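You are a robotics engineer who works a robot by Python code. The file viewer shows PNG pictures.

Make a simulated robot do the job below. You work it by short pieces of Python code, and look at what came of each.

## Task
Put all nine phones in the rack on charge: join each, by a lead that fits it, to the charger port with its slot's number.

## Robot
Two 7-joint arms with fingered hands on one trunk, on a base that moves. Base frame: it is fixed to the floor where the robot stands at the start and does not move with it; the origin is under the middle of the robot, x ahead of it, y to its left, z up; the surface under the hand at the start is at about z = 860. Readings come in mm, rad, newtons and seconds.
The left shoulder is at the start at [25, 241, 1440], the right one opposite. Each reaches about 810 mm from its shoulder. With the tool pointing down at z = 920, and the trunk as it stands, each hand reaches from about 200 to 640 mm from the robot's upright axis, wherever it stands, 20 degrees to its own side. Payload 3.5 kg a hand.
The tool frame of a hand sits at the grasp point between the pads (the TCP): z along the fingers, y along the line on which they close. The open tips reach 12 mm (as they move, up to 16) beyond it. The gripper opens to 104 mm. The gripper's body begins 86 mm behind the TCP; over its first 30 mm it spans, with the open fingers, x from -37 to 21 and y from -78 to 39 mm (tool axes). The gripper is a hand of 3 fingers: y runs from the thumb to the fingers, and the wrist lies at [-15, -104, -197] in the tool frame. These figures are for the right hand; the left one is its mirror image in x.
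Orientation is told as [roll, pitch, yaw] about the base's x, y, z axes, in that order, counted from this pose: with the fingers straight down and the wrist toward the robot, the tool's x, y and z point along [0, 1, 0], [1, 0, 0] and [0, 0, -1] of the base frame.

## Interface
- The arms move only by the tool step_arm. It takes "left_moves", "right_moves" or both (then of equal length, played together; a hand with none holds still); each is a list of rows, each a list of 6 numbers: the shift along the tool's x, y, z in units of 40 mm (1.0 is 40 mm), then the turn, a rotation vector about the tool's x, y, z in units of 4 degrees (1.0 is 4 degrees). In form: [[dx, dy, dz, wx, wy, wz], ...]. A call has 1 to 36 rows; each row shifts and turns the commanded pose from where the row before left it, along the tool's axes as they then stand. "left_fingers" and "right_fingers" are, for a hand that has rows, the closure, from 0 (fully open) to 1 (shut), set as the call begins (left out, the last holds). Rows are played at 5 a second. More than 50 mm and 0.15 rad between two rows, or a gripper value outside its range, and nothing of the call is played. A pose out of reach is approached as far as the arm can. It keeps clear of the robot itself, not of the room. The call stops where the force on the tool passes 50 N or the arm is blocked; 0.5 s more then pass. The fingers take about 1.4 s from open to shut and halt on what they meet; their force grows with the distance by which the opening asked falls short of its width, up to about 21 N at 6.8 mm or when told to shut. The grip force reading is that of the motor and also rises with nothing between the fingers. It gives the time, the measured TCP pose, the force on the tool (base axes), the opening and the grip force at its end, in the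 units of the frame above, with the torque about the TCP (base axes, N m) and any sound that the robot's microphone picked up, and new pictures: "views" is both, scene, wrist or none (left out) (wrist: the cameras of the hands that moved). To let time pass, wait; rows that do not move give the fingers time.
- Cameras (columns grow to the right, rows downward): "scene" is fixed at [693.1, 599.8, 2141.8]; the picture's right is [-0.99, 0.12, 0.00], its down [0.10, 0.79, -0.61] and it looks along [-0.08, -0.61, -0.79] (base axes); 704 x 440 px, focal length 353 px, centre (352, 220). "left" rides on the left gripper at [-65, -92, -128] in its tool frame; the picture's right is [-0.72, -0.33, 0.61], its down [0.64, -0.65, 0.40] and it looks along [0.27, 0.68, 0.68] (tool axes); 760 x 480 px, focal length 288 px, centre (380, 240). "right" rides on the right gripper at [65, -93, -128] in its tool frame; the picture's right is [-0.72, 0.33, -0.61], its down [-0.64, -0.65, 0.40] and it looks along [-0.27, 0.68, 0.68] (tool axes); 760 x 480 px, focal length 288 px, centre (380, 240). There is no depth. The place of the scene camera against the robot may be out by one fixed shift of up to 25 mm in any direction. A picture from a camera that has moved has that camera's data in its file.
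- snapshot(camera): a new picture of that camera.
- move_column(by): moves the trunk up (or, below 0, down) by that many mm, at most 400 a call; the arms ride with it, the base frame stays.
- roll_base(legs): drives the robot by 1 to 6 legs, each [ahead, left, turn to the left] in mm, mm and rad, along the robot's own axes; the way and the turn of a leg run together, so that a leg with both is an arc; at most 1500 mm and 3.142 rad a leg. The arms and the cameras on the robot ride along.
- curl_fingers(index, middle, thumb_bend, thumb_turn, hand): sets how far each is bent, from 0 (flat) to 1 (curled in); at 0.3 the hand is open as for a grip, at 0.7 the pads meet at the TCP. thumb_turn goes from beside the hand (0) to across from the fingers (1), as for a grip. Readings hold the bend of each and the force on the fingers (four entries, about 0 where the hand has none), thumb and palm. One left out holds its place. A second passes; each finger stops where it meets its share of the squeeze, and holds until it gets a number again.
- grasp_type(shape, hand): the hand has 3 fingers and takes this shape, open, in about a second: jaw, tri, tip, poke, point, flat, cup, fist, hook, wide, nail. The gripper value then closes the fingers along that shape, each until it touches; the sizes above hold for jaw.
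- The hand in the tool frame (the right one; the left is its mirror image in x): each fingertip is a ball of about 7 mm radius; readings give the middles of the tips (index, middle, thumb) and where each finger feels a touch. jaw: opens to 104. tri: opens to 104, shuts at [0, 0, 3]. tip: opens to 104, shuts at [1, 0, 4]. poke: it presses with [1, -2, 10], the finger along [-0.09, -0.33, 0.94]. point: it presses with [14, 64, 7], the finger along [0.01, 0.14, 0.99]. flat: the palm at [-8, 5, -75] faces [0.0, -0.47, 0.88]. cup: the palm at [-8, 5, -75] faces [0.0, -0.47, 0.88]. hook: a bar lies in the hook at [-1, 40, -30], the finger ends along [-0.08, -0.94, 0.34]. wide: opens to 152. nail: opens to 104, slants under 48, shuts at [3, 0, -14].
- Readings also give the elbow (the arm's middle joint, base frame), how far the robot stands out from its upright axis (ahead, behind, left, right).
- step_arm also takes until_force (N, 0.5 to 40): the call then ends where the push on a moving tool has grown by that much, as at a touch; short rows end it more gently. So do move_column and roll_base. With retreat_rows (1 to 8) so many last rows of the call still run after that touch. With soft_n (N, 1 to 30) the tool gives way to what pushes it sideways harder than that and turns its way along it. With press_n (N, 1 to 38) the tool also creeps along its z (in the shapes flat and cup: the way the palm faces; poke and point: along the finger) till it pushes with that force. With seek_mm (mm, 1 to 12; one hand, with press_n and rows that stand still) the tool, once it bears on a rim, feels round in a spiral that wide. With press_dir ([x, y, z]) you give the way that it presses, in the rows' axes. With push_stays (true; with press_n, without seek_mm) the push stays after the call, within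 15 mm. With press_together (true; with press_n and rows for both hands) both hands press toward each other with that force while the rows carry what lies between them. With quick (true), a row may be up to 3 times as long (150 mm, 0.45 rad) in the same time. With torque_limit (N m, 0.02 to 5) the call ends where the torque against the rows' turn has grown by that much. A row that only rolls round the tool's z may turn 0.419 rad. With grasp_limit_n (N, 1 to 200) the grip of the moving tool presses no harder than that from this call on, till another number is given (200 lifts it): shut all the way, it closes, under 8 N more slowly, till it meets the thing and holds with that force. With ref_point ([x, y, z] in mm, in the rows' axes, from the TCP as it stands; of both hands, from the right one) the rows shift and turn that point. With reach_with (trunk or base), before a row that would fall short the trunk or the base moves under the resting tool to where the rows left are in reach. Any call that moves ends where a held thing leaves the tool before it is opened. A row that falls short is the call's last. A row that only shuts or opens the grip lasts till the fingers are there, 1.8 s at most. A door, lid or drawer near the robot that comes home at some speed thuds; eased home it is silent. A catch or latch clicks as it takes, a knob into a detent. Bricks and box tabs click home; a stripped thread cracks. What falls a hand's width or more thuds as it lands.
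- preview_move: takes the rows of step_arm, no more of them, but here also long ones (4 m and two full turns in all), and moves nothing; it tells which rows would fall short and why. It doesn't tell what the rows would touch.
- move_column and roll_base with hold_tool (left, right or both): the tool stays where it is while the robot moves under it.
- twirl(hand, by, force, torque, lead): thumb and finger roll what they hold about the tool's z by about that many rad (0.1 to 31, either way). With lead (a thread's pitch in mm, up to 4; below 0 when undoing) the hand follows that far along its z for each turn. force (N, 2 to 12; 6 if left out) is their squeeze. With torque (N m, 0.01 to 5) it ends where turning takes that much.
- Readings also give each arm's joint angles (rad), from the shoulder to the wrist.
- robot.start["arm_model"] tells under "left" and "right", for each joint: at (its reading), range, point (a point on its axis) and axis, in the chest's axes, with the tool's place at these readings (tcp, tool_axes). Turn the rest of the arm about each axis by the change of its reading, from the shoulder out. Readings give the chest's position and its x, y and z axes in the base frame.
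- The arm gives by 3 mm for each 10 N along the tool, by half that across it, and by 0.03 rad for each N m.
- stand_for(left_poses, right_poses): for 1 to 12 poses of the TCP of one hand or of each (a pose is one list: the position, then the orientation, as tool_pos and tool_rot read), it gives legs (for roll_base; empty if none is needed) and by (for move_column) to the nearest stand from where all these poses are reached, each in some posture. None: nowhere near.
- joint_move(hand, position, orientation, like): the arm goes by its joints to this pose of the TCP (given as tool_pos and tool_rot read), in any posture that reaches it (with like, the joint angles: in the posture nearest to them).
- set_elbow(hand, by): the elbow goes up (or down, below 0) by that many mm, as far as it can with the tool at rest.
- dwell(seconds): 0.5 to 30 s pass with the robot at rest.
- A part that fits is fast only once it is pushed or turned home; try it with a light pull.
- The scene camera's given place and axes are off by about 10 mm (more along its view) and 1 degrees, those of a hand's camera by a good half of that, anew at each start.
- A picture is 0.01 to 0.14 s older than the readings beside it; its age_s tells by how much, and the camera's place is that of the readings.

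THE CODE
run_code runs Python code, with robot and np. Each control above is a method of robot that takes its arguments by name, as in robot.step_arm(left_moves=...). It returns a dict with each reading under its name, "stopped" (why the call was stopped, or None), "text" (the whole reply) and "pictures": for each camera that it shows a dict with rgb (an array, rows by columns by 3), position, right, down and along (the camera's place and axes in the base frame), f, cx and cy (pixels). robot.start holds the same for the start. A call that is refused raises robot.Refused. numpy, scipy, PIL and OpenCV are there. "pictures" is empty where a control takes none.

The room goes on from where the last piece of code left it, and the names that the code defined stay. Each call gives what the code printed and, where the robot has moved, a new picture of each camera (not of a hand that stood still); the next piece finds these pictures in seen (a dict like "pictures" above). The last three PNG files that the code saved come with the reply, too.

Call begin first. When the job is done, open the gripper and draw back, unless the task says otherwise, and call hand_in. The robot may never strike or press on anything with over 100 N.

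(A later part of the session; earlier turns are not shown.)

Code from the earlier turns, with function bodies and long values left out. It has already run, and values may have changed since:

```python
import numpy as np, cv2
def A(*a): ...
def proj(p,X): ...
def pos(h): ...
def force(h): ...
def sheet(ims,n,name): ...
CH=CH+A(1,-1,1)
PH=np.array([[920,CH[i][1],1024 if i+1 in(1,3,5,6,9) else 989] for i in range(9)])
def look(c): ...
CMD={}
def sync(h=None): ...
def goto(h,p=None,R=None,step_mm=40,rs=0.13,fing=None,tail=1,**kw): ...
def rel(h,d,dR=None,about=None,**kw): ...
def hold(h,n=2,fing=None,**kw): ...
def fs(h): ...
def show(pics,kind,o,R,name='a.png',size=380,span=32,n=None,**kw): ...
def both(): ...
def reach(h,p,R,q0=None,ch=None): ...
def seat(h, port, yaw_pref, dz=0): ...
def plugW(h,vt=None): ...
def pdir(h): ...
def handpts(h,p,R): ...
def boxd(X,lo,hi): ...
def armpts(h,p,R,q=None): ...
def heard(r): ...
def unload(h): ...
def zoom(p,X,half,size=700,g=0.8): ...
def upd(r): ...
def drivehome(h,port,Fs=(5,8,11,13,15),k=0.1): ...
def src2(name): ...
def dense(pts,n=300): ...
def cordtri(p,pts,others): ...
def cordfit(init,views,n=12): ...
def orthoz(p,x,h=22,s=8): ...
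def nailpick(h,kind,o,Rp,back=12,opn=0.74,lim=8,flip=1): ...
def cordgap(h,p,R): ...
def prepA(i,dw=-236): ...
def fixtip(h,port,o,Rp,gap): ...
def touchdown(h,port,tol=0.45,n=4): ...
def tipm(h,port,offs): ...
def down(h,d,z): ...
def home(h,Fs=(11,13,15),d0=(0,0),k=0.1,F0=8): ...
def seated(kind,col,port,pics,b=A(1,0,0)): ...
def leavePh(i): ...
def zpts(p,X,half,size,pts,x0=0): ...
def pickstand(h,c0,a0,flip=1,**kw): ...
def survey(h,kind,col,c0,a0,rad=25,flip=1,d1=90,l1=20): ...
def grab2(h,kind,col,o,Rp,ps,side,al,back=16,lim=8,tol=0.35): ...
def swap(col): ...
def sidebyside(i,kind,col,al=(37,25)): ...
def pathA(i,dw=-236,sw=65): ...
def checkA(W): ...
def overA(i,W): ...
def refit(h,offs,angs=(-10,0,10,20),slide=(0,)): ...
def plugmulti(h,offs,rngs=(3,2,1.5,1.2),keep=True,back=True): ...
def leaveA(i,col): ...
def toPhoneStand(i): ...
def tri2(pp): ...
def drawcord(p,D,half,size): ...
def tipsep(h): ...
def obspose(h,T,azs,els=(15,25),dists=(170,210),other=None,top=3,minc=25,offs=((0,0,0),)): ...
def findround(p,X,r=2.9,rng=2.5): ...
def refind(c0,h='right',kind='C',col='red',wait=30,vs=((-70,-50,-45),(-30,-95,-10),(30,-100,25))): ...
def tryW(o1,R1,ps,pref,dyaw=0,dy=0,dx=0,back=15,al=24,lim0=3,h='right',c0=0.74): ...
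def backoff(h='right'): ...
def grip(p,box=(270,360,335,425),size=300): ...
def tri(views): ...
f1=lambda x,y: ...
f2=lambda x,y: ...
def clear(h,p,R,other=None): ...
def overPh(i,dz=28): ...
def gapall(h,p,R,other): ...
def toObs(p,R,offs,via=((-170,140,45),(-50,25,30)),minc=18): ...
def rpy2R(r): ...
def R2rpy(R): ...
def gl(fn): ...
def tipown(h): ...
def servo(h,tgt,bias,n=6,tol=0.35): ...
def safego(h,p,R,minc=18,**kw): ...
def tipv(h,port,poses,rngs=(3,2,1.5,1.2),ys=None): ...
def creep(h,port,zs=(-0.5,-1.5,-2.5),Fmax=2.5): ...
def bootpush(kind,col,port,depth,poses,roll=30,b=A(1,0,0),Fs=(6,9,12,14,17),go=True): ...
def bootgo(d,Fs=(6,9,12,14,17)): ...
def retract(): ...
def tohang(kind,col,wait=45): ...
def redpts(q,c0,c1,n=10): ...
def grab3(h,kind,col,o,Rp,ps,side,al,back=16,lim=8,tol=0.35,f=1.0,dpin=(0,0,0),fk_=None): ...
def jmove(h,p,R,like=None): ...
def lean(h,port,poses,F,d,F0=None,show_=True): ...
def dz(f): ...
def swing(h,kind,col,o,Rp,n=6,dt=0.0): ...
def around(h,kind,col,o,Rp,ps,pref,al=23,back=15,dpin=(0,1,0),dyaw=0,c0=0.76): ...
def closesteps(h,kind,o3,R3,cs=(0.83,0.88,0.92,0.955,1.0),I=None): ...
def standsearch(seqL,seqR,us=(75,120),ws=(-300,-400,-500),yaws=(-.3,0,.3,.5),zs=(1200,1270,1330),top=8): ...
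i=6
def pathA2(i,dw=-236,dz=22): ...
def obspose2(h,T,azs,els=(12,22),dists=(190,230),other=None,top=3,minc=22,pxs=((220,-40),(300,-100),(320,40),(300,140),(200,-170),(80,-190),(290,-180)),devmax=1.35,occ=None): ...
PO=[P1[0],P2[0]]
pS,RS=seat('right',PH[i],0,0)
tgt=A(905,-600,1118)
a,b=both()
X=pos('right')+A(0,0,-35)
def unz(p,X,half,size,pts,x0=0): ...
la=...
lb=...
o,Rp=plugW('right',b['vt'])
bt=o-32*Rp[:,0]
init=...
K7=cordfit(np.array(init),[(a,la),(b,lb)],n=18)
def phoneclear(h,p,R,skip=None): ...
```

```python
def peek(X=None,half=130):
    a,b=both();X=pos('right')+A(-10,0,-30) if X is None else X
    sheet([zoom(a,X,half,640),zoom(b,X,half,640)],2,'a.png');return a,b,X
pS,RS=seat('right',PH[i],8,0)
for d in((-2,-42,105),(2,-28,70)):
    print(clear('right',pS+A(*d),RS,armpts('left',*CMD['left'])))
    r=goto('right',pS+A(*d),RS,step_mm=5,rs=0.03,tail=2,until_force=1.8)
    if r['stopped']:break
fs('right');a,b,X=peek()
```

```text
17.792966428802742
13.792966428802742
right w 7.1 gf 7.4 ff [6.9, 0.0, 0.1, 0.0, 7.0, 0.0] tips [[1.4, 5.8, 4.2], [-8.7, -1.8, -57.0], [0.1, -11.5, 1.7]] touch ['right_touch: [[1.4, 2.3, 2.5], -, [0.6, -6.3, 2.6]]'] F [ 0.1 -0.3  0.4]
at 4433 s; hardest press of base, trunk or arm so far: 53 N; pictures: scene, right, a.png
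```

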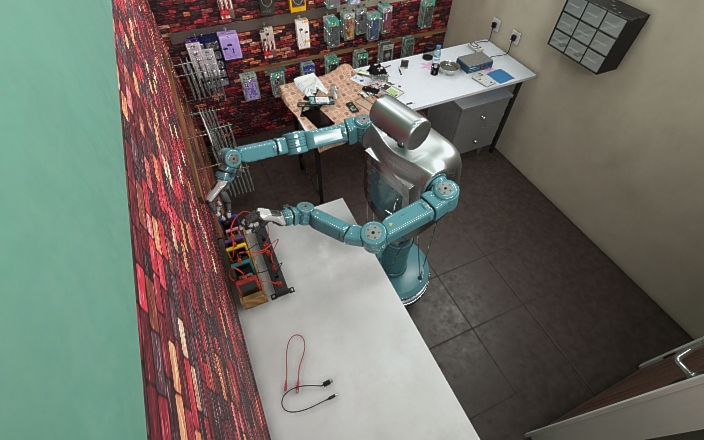

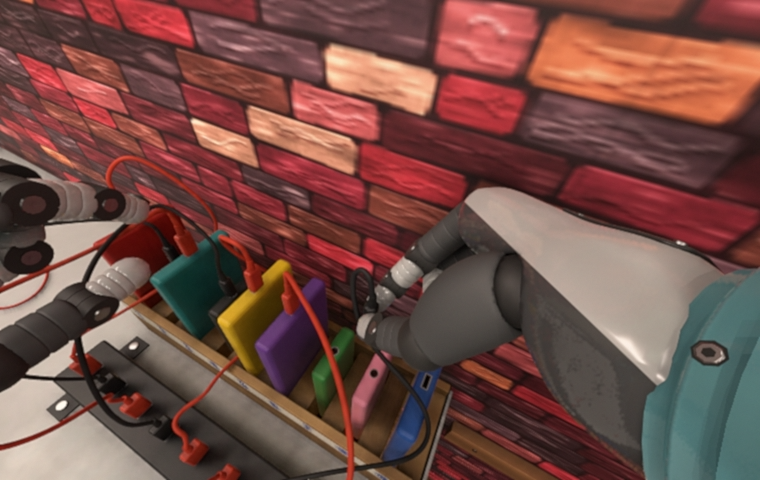

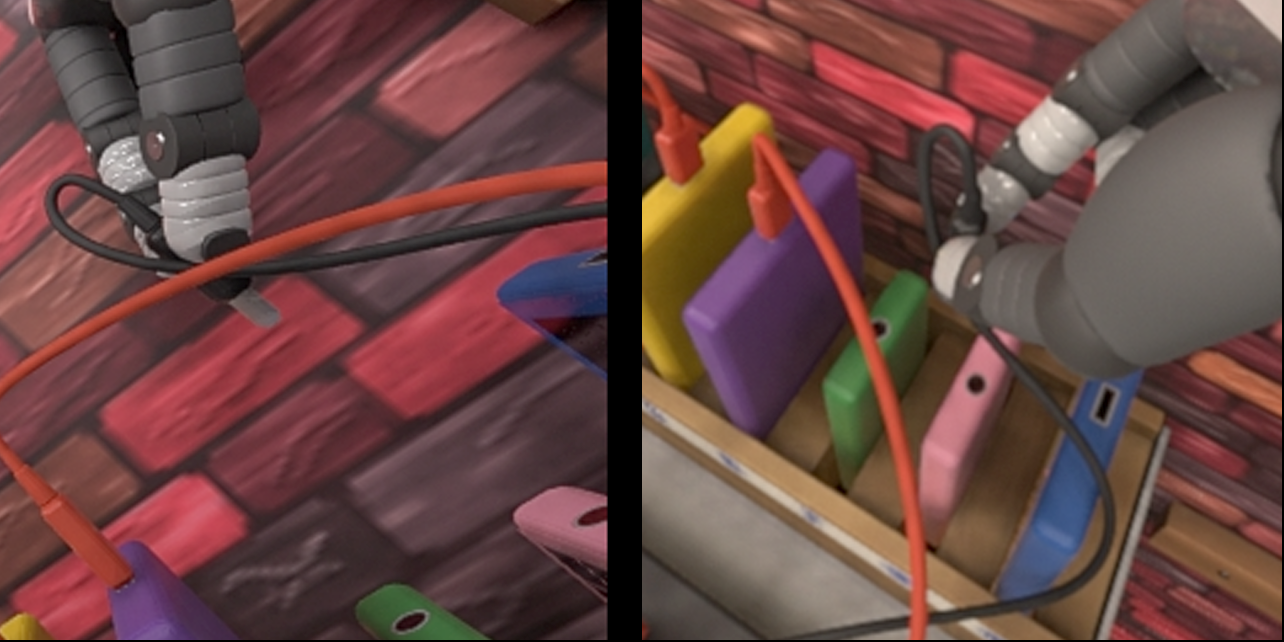

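```python
for d in((2,-12,50),(0,-2,32)):
    r=goto('right',pS+A(*d),RS,step_mm=4,rs=0.03,tail=2,until_force=2)
    if r['stopped']:break
fs('right');a,b,X=peek(PH[i]+A(-5,0,25),110)
```

```text
right w 7.1 gf 7.8 ff [6.9, 0.0, 0.0, 0.0, 7.0, 0.0] tips [[1.6, 5.8, 3.1], [-8.7, -1.8, -57.0], [0.1, -11.5, 1.7]] touch ['right_touch: [[0.8, 1.8, 3.2], -, [0.9, -7.1, 2.5]]'] F [-0.2 -1.2 -0.3]
at 4439 s; hardest press of base, trunk or arm so far: 53 N; pictures: scene, right, a.png
```

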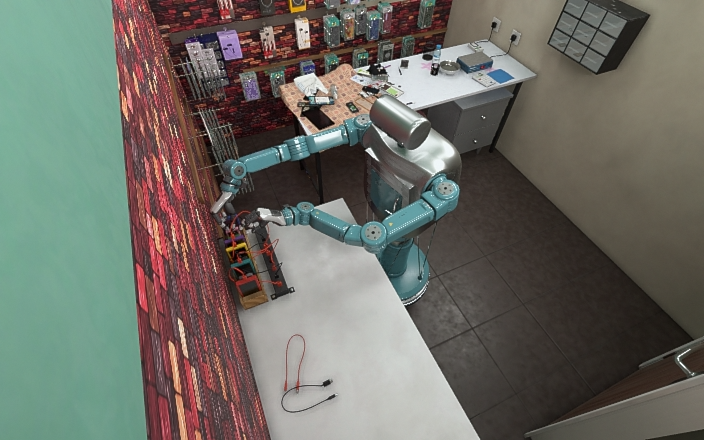

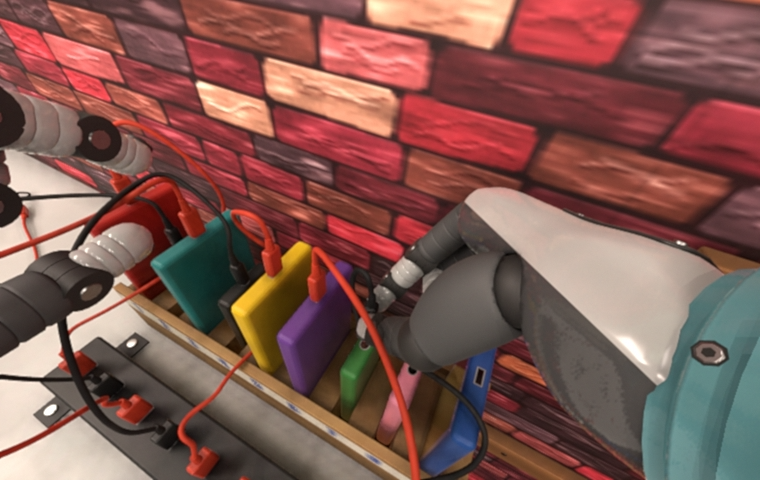

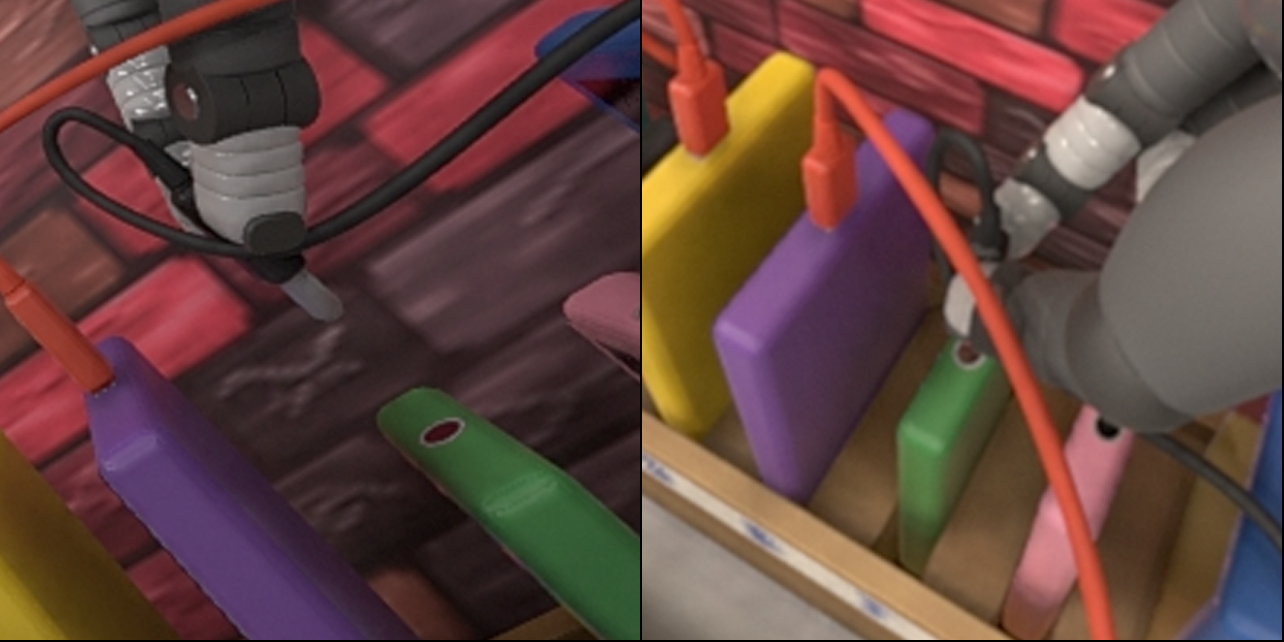

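```python
o,Rp,V=refit('right',[(0,0,0)],angs=(-10,0,10,20))
print([round(clear('left',p_,R_,armpts('right',*CMD['right']))) for p_,R_ in PO])
e,o,Rp,V=tipv('right',PH[i],PO)
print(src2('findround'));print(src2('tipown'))
print([findround(v,PH[i]) for v in V])
show(V,'B',o,Rp,size=520,span=45,pts=[PH[i]])
```

```text
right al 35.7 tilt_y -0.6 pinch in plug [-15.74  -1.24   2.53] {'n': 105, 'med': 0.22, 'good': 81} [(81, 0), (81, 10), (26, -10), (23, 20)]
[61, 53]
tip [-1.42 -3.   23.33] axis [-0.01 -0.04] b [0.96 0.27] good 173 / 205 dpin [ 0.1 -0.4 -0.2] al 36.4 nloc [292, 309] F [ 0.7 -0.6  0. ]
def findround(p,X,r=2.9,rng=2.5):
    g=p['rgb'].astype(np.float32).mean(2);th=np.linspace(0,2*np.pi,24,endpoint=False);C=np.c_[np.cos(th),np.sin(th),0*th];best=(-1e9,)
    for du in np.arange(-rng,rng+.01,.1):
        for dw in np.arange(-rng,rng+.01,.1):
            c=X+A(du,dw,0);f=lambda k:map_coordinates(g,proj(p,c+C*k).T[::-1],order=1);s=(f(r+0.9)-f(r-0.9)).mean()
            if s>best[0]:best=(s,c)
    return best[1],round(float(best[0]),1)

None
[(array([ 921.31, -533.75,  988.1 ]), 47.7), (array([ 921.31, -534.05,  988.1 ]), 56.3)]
at 4458 s; hardest press of base, trunk or arm so far: 53 N; pictures: scene, left, a.png
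```

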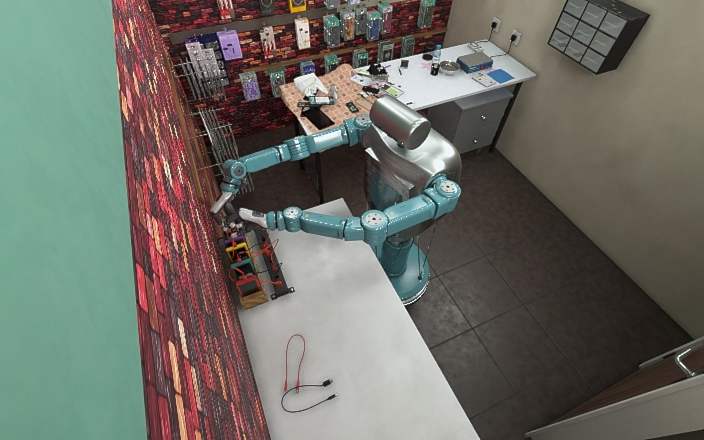

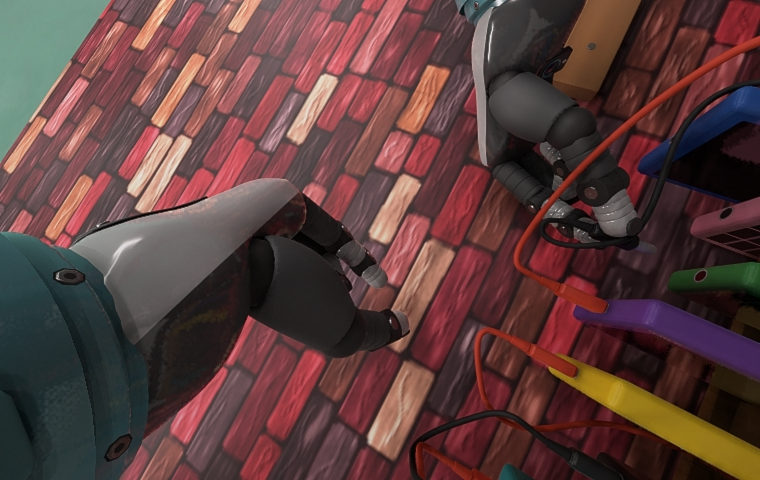

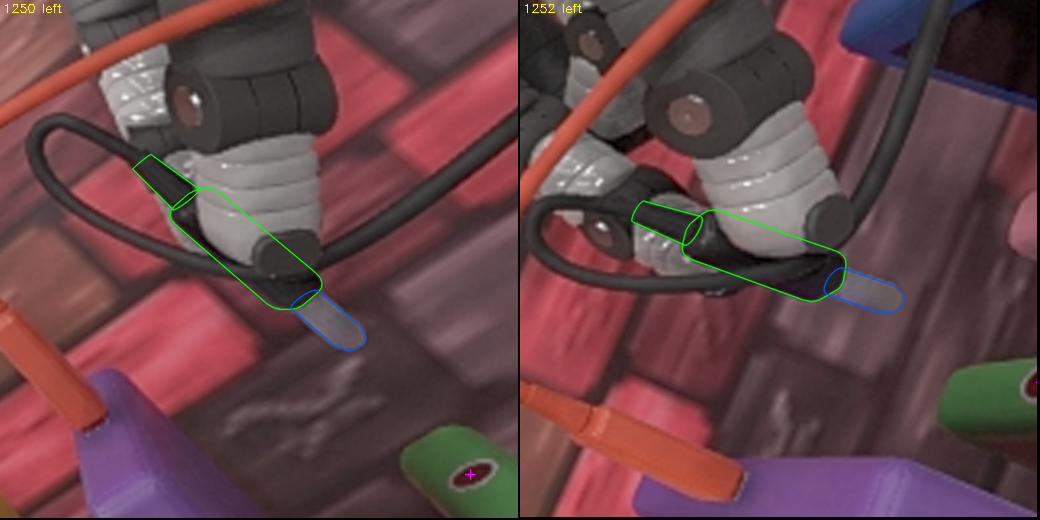

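```python
port=A(921.3,-533.9,988.1)
fixtip('right',port,o,Rp,12);print(force('right'))
o,Rp,V=refit('right',[(0,0,0)],angs=(-7,0,7));print(o+9.4*Rp[:,0]-port,Rp[:,0])
fixtip('right',port,o,Rp,4);print(force('right'))
e,o,Rp,V=tipv('right',port,PO);print([findround(v,port) for v in V],phoneclear('right',*CMD['right']))
show(V,'B',o,Rp,size=560,span=32,pts=[port])
```

```text
[-0.4 -0.3  0.1]
right al 37.5 tilt_y -0.9 pinch in plug [-15.42  -0.81   2.71] {'n': 106, 'med': 0.16, 'good': 87} [(87, -7), (87, 0), (87, 7)]
[-0.32 -0.89 12.32] [ 0.01 -0.02 -1.  ]
[-0.9  -0.57  0.4 ]
tip [ 0.88 -0.16  3.22] axis [ 0.01 -0.02] b [0.96 0.29] good 145 / 177 dpin [-0.5  0.5  0. ] al 38.2 nloc [330, 307] F [-1.  -1.  -0.7]
[(array([ 921.2, -534.1,  988.1]), 32.8), (array([ 921.1, -533.8,  988.1]), 33.4)] {6: 21, 7: 17, 'wall': 17, 'rail': 67}
at 4466 s; hardest press of base, trunk or arm so far: 53 N; pictures: scene, right, left, a.png
```

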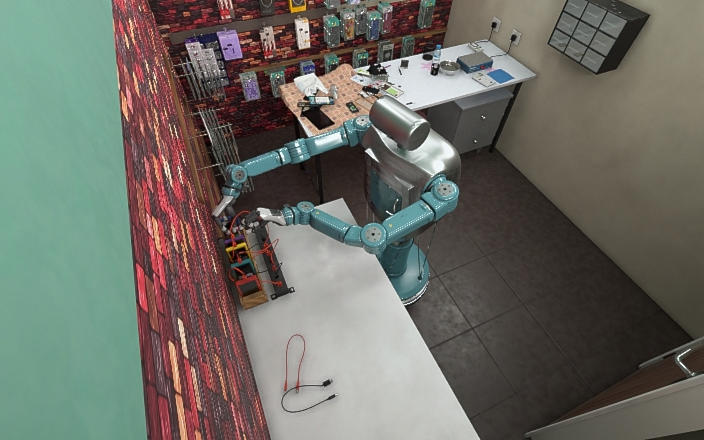

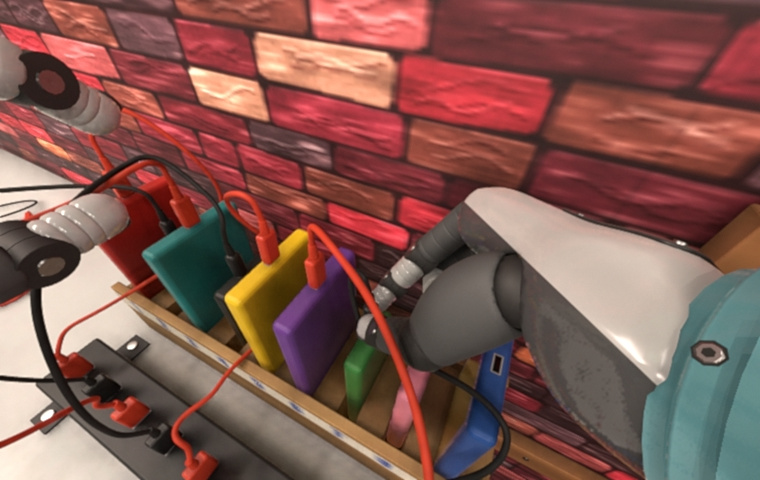

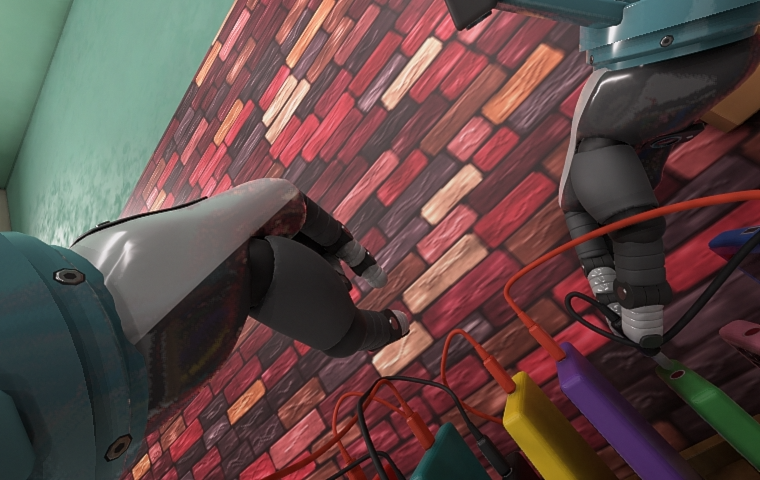

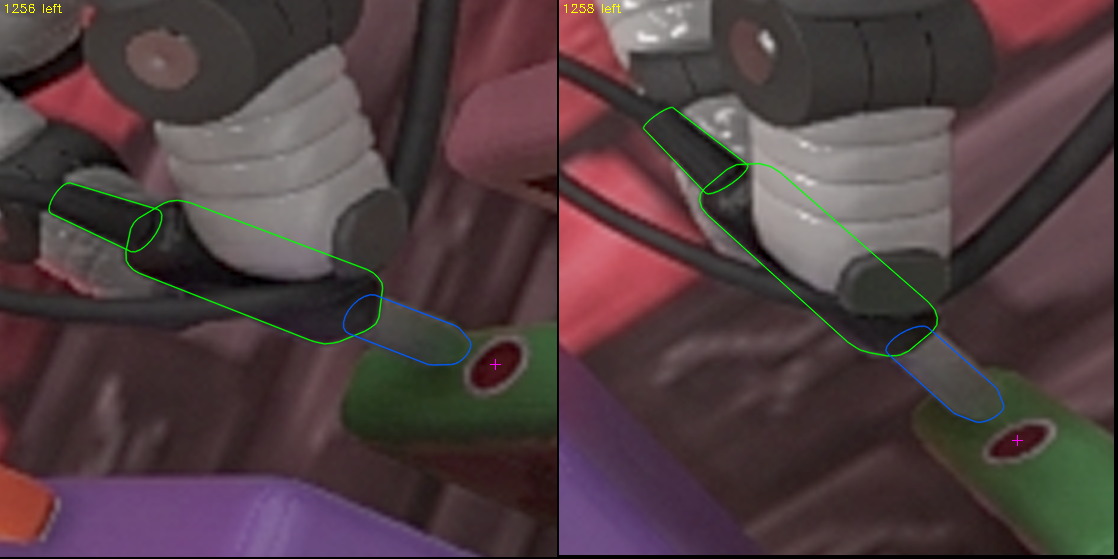

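```python
t,_=tipown('right');bias=port+e-t;print('bias',bias)
servo('right',port+A(0,0,1.5),bias)
creep('right',port-bias,zs=(-0.5,-1.5,-2.5))
e,o,Rp,V=tipv('right',port,PO);print([findround(v,port) for v in V])
show(V,'B',o,Rp,size=560,span=30,pts=[port])
```

```text
bias [-0.24  0.11  0.19]
  servo [ 0.88 -0.15  1.7 ] [-1.  -1.  -0.7]
  servo [-0.14 -0.17  0.78] [0.  0.  0.3]
  servo [-0.09 -0.32 -0.1 ] [ 0.5 -1.5  0.1]
  creep [-0.36  0.75 -0.14] [ 0.4 -0.6 -0.4]
  creep [-0.78  0.27 -1.53] [ 0.  -0.3  3.2]
tip [-0.43  0.45 -1.41] axis [ 0.02 -0.01] b [0.96 0.29] good 138 / 166 dpin [ 0.4  0.1 -0.2] al 38.0 nloc [300, 334] F [-0.  -0.7  1.7]
[(array([ 921.3, -533.6,  988.1]), 12.9), (array([ 921.5, -533.5,  988.1]), 10.3)]
at 4473 s; hardest press of base, trunk or arm so far: 53 N; pictures: scene, right, left, a.png
```

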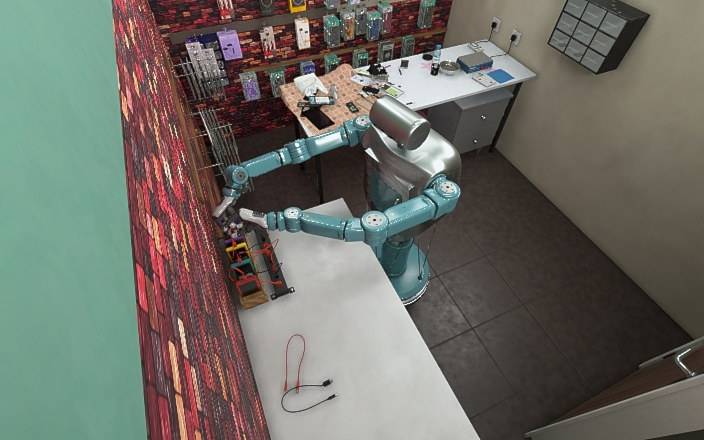

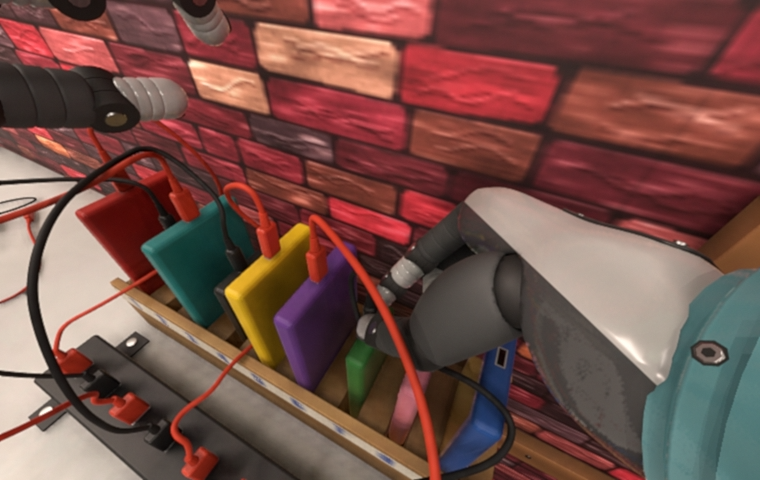

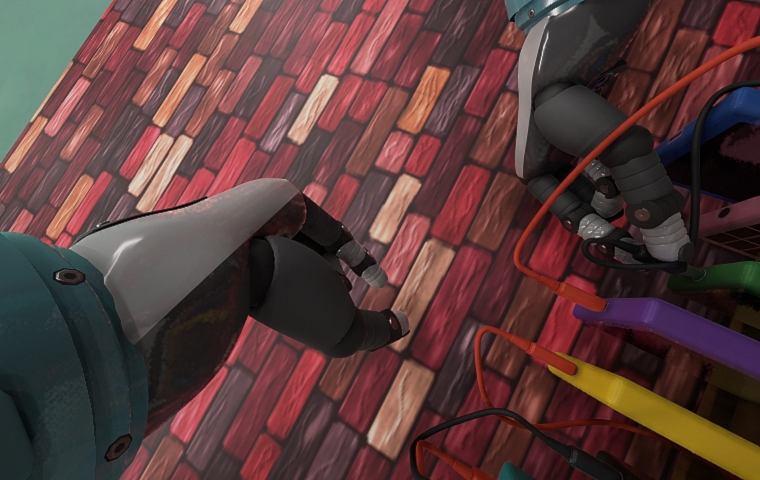

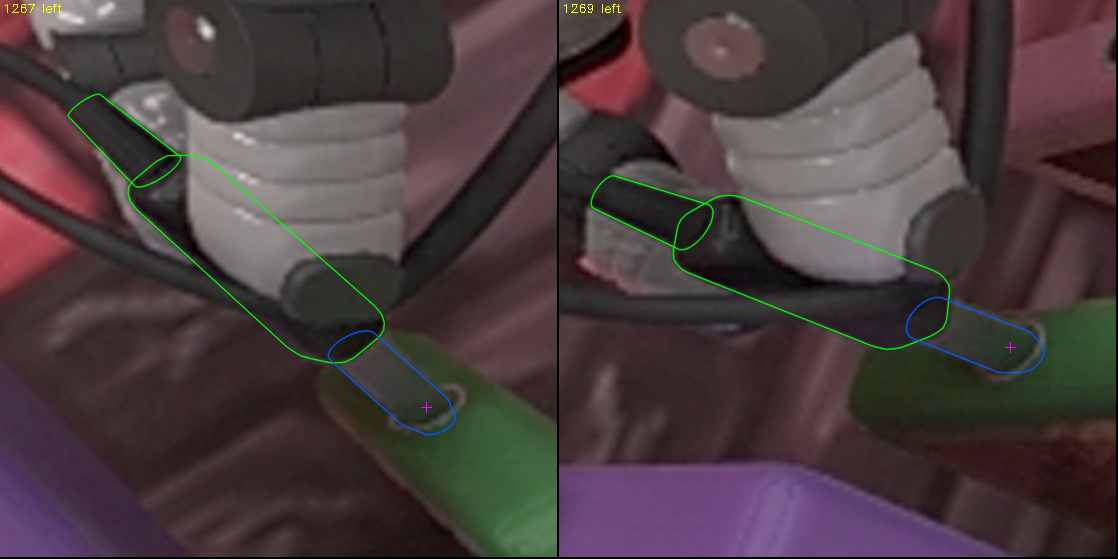

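```python
sync('right');hold('right',4,press_n=2.5,press_dir=pdir('right'))
r=home('right',Fs=(4,5.5),F0=2.5,d0=(Rp[0,0]*20,Rp[1,0]*20))
refit('right',[(0,0,0)],angs=(-7,0,7))
e,o,Rp,V=tipv('right',port,PO);fs('right');print(tipsep('right'))
show(V,'B',o,Rp,size=560,span=30,pts=[port])
```

```text
push 4 F [-0.8 -1.1  3.6] pos [ 923.5 -537.  1011. ] None
push 5.5 F [ 0.4 -0.4  4.8] pos [ 923.5 -538.2 1010.4] None
right al 37.7 tilt_y 2.7 pinch in plug [-13.8    0.41   3.65] {'n': 99, 'med': 0.11, 'good': 84} [(84, 0), (84, 7), (77, -7)]
tip [ 0.18  0.54 -2.84] axis [0.04 0.01] b [0.96 0.26] good 116 / 140 dpin [-1.5  2.   0.1] al 37.1 nloc [346, 286] F [-0.4  0.2  4.1]
right w 7.5 gf 7.5 ff [7.8, 0.1, 0.0, 0.1, 7.6, 0.1] tips [[1.6, 5.8, 3.1], [-8.7, -1.8, -57.0], [0.8, -12.1, 1.6]] touch ['right_touch: [[1.6, 2.2, 3.1], -, [1.0, -7.1, 3.1]]'] F [-0.4  0.2  4.1]
17.98054504179448
at 4478 s; hardest press of base, trunk or arm so far: 53 N; pictures: scene, left, a.png
```

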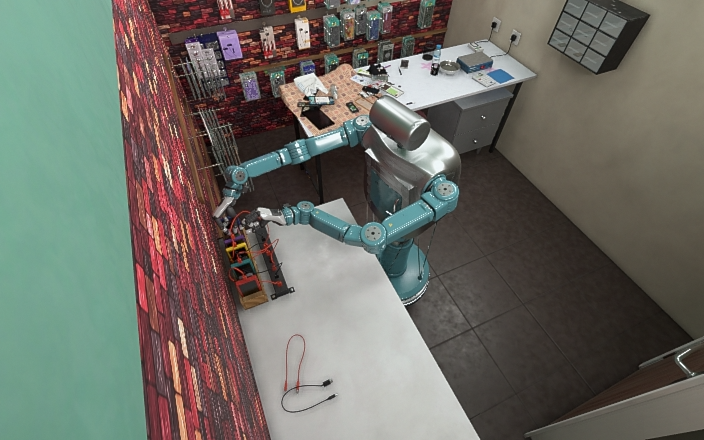

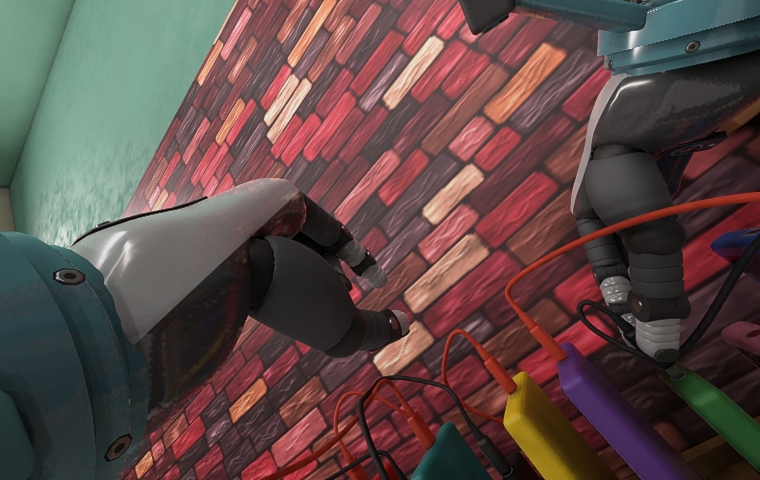

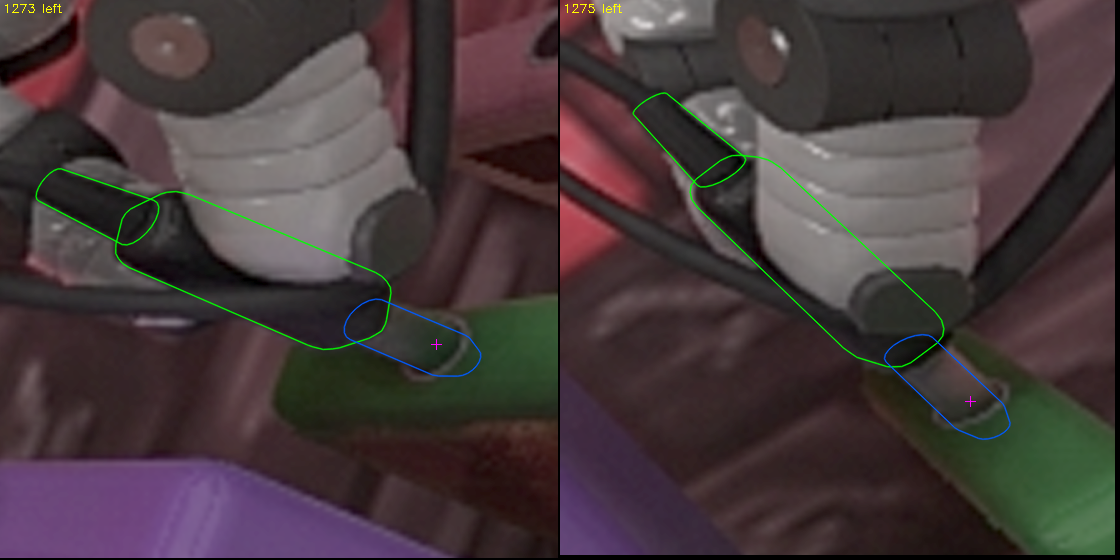

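```python
hold('right',3,1.0,grasp_limit_n=10,press_n=5,press_dir=pdir('right'));fs('right')
r=home('right',Fs=(7,9),F0=5,d0=(0.4,0.1))
refit('right',[(0,0,0)],angs=(-7,0,7),slide=(0,-3))
e,o,Rp,V=tipv('right',port,PO);fs('right');print(tipsep('right'),r)
show(V,'B',o,Rp,size=560,span=30,pts=[port])
```

```text
right w 5.0 gf 9.7 ff [9.4, 0.0, 0.0, 0.0, 9.2, 0.0] tips [[3.5, 6.0, 3.9], [-8.7, -1.8, -57.0], [0.1, -12.7, 3.3]] touch ['right_touch: [[1.6, 1.9, 4.4], -, [0.6, -6.9, 2.6]]'] F [ 0.5 -0.6  5. ]
push 7 F [-0.1 -0.7  6.8] pos [ 924.  -538.6 1009.3] None
push 9 F [ 0.5 -0.7  8.5] pos [ 923.9 -539.6 1007.9] None
right al 35.5 tilt_y 1.1 pinch in plug [-12.65   0.99   2.43] {'n': 80, 'med': 0.13, 'good': 73} [(73, 0), (72, 7), (71, 7), (60, -7), (60, 0), (58, -7)]
tip [-1.39  2.24 -4.2 ] axis [-0.01  0.08] b [0.97 0.26] good 109 / 127 dpin [-0.7  2.   0.7] al 33.2 nloc [315, 337] F [ 1.4 -0.9  7.6]
right w 4.7 gf 10.1 ff [10.4, 0.0, 0.1, 0.0, 9.6, 0.0] tips [[3.5, 6.0, 3.9], [-8.7, -1.8, -57.0], [0.1, -12.7, 3.3]] touch ['right_touch: [[2.8, 1.8, 3.3], -, [0.7, -5.8, 2.0]]'] F [ 1.4 -0.9  7.6]
19.016045856065872 False
at 4485 s; hardest press of base, trunk or arm so far: 53 N; pictures: scene, left, a.png
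```

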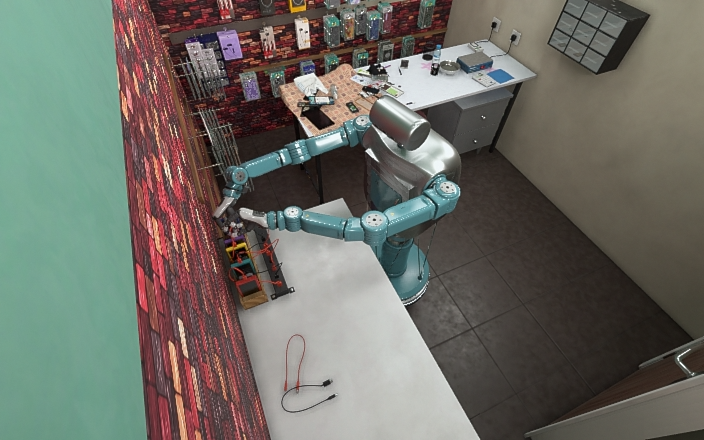

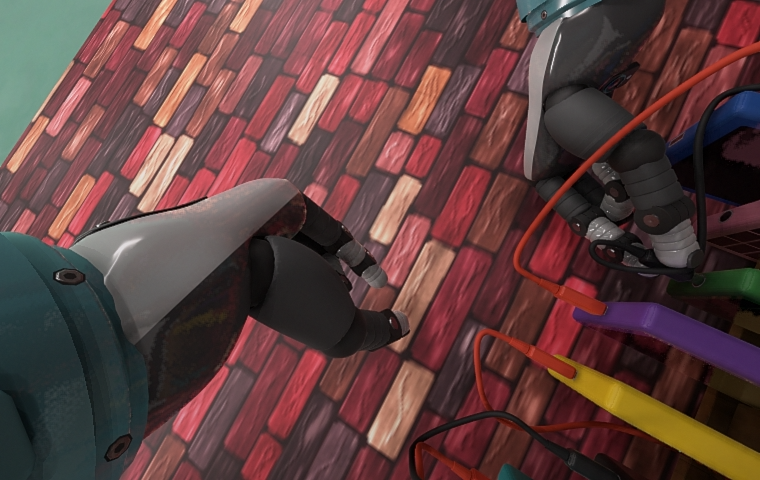

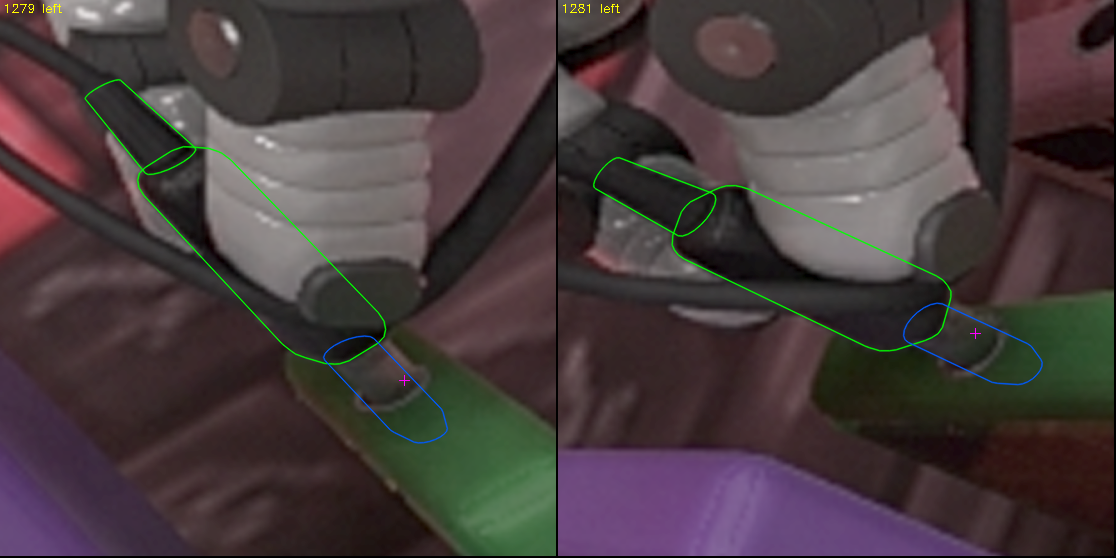

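```python
e,o,Rp,V,hd=lean('right',port,PO,8,(0,1.8));fs('right');print(hd)
```

```text
push 8 [-0.4 -1.6  6.8] [ 924.9 -536.6 1008.4]
right al 37.1 tilt_y -1.0 pinch in plug [-12.81   0.01   2.72] {'n': 75, 'med': 0.1, 'good': 69} [(69, -7), (69, 0), (69, 7)]
tip [-0.91  1.91 -4.19] axis [ 0.02 -0.  ] b [0.96 0.27] good 120 / 141 dpin [-0.4  0.2 -0. ] al 38.0 nloc [330, 314] F [ 0.6 -2.5  7.1]
right w 4.7 gf 9.8 ff [9.6, 0.0, 0.0, 0.0, 10.1, 0.1] tips [[3.5, 6.0, 3.9], [-8.7, -1.8, -57.0], [0.7, -11.6, 2.2]] touch ['right_touch: [[2.1, 1.6, 4.9], -, [1.3, -6.9, 2.8]]'] F [ 0.6 -2.5  7.1]
[]
at 4489 s; hardest press of base, trunk or arm so far: 53 N; pictures: scene, left, a.png
```

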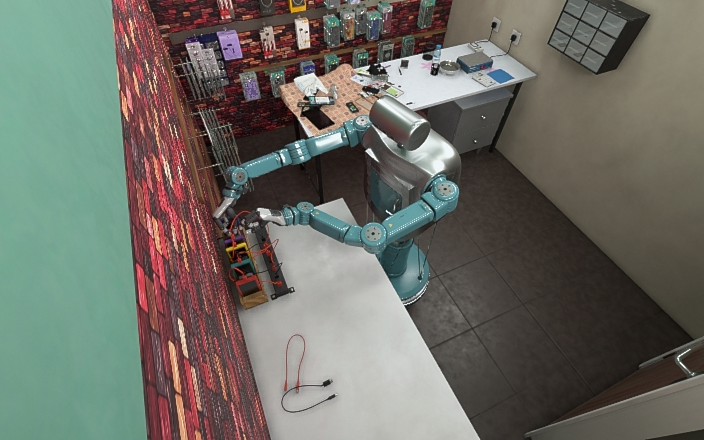

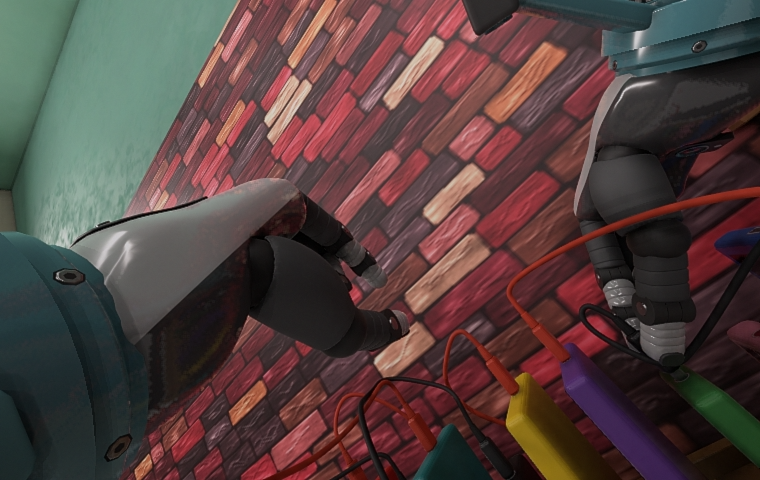

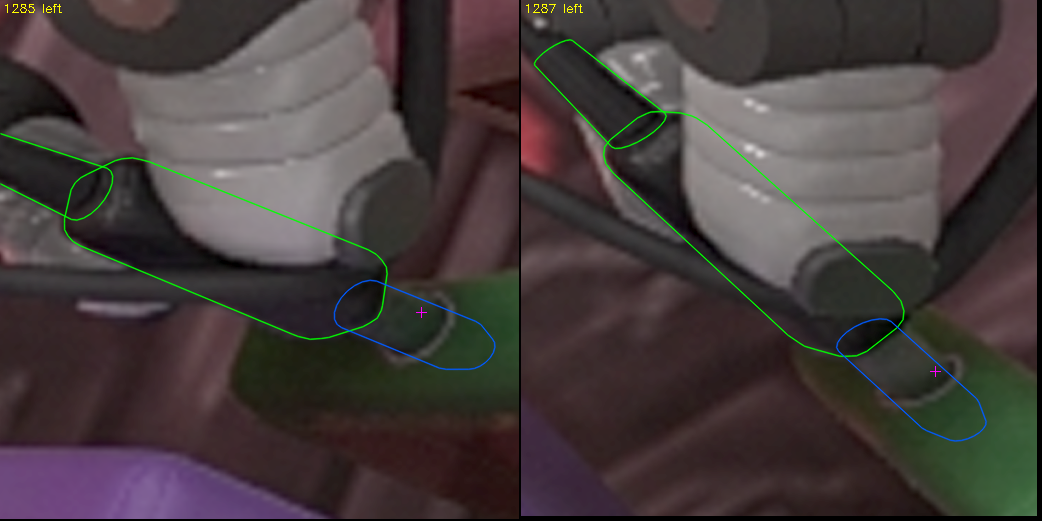

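```python
d,o2,R2=bootpush('B','black',port+A(0,1,0),4.2,PO,roll=32);fs('right')
```

```text
plug [-0.3  -0.3   4.43] [-0.01 -0.   -1.  ] {'n': 106, 'med': 0.12, 'good': 102}
corr [-1.96 -0.54 -1.42]
right w 23.0 gf 0.0 ff [0.0, 0.0, 0.1, 0.0, 0.1, 0.0] tips [[0.3, 18.7, 3.8], [-7.2, -2.5, -48.8], [-0.3, -19.0, 2.8]] touch [] F [ 0.5 -1.   0.7]
at 4499 s; hardest press of base, trunk or arm so far: 53 N; pictures: scene, right, left, a.png
```

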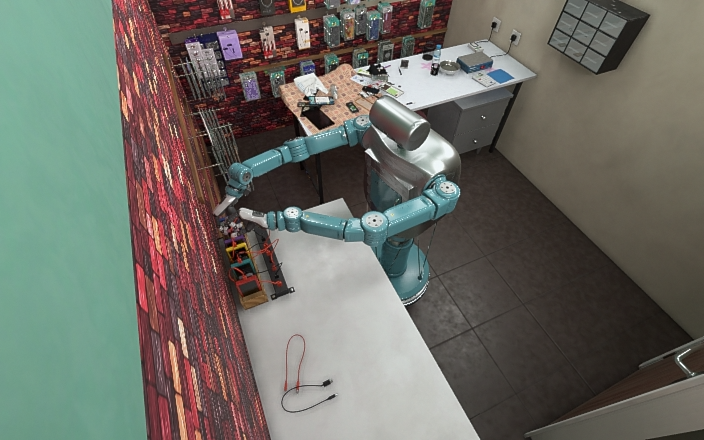

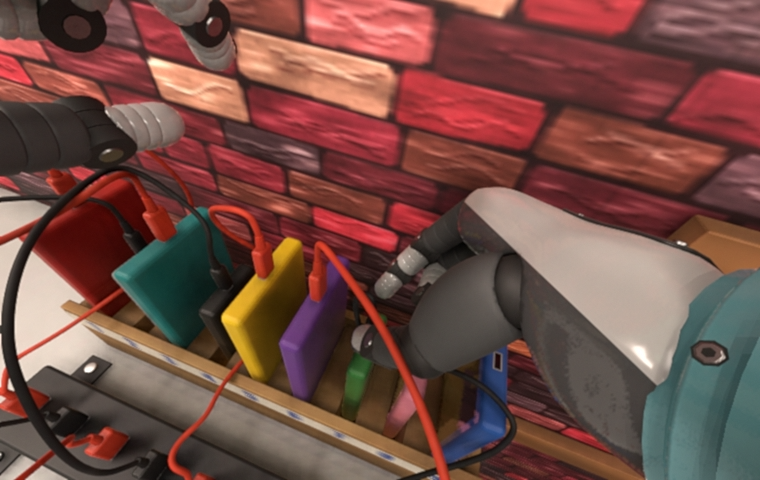

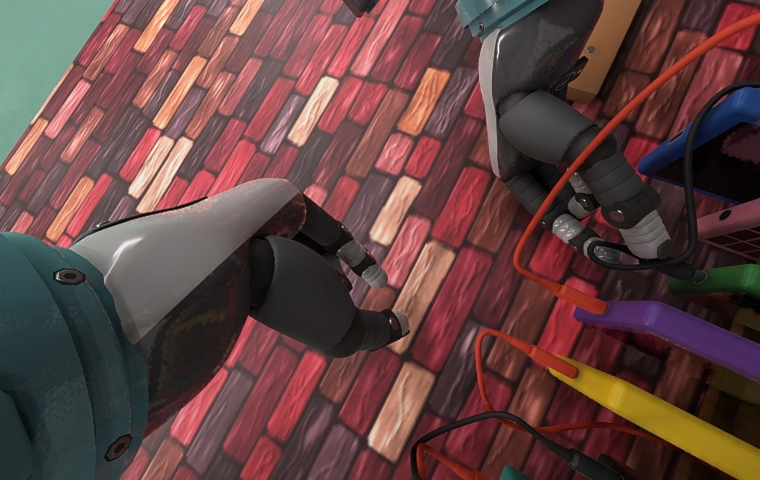

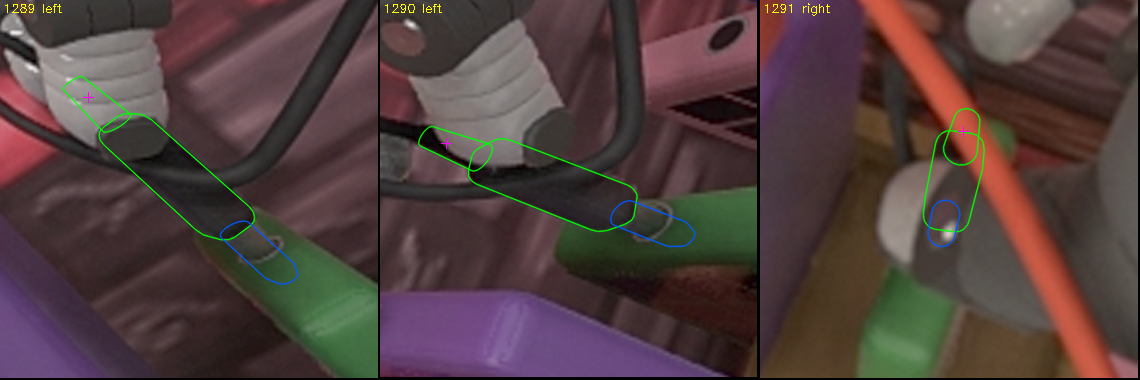

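```python
r=bootgo(d);print(r);fs('right')
a,b=both();o1=seated('B','black',port,[a,b])
```

```text
right w 0.0 gf 8.7 ff [9.1, 0.0, 0.0, 0.1, 9.4, 0.1] tips [[1.3, 7.8, 4.9], [-7.6, -3.6, -58.2], [-0.3, -5.7, 2.6]] touch ['right_touch: [[0.2, 3.6, 5.5], -, [-0.3, -1.5, 4.2]]'] F [-0.3  0.6  2.5]
push 6 F [-1.1  0.1  5.8] pos [ 923.4 -535.7 1024.2] None
push 9 F [-0.9 -0.   8.2] pos [ 923.9 -535.9 1023.2] None
push 12 F [-0.1 -0.6 12.2] pos [ 922.  -536.5 1022.5] None
SOUND ['heard: snap']
push 14 F [ 0.1  0.2 14.3] pos [ 921.  -536.5 1018.5] None
True
right w 0.0 gf 9.0 ff [11.8, 0.0, 0.1, 0.0, 13.7, 0.1] tips [[1.2, 8.9, 4.2], [-7.6, -3.6, -58.2], [1.9, -5.4, 3.1]] touch ['right_touch: [[0.0, 4.9, 4.8], -, [1.1, -1.5, 4.6]]'] F [-0.5 -0.1 10.4]
seated [-0.2   1.18  1.04] [ 0.03 -0.05] {'n': 45, 'med': 0.12, 'good': 43}
at 4512 s; hardest press of base, trunk or arm so far: 53 N; pictures: scene, right, a.png
```

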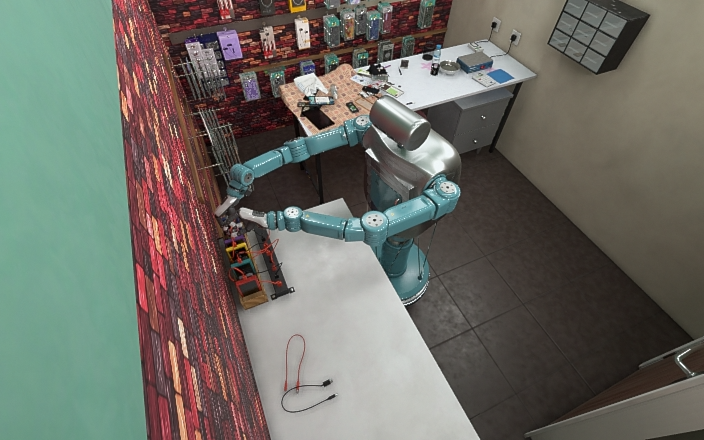

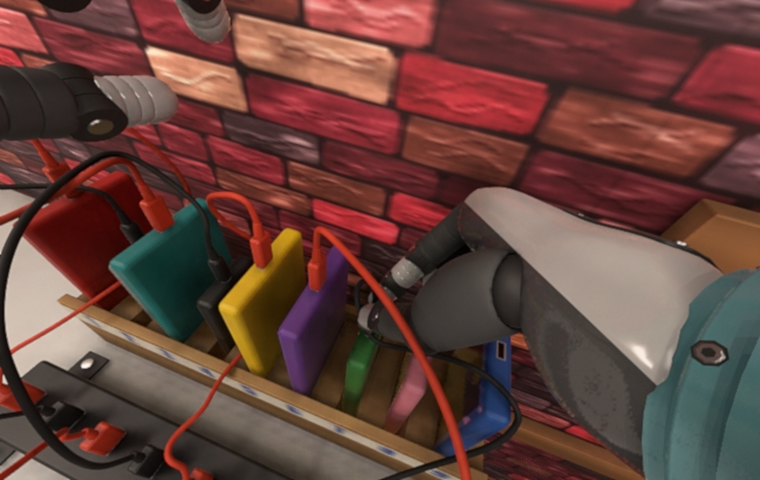

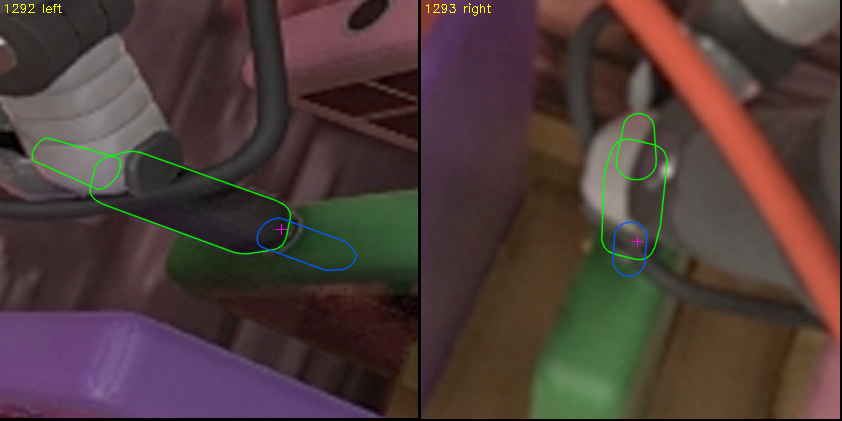

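```python
r=hold('right',5,press_n=13,press_dir=pdir('right'));print(pos('right'),force('right'),heard(r))
unload('right');hold('right',3,0.78);sync('right')
for d_,s_ in(((0,-10,10),3),((0,-22,22),5),((0,-30,25),6)):
    r=rel('right',d_,step_mm=s_,until_force=2)
    if r['stopped']:break
fs('right');print(pos('right'),phoneclear('right',*CMD['right']))
V=[look('left')];safego('left',*PO[0]);V.append(look('left'));V.append(look('right'))
o1=seated('B','black',port,V)
```

```text
[ 920.65 -536.84 1018.4 ] [-1.21  0.15 13.9 ] []
SHORT right [ 1.64  0.25 -9.05] stops so far: 2
right w 24.3 gf 0.0 ff [0.1, 0.1, 0.1, 0.0, 0.1, 0.1] tips [[-0.6, 18.9, 3.7], [-8.3, -4.2, -47.1], [-0.1, -20.4, 2.4]] touch [] F [-0.4  0.1  1. ]
[ 922.51 -599.61 1075.8 ] {'wall': 24, 'rail': 37}
seated [ 1.17  0.17 -0.09] [-0.05 -0.  ] {'n': 214, 'med': 0.18, 'good': 196}
at 4529 s; hardest press of base, trunk or arm so far: 53 N; pictures: scene, right, left, a.png
```

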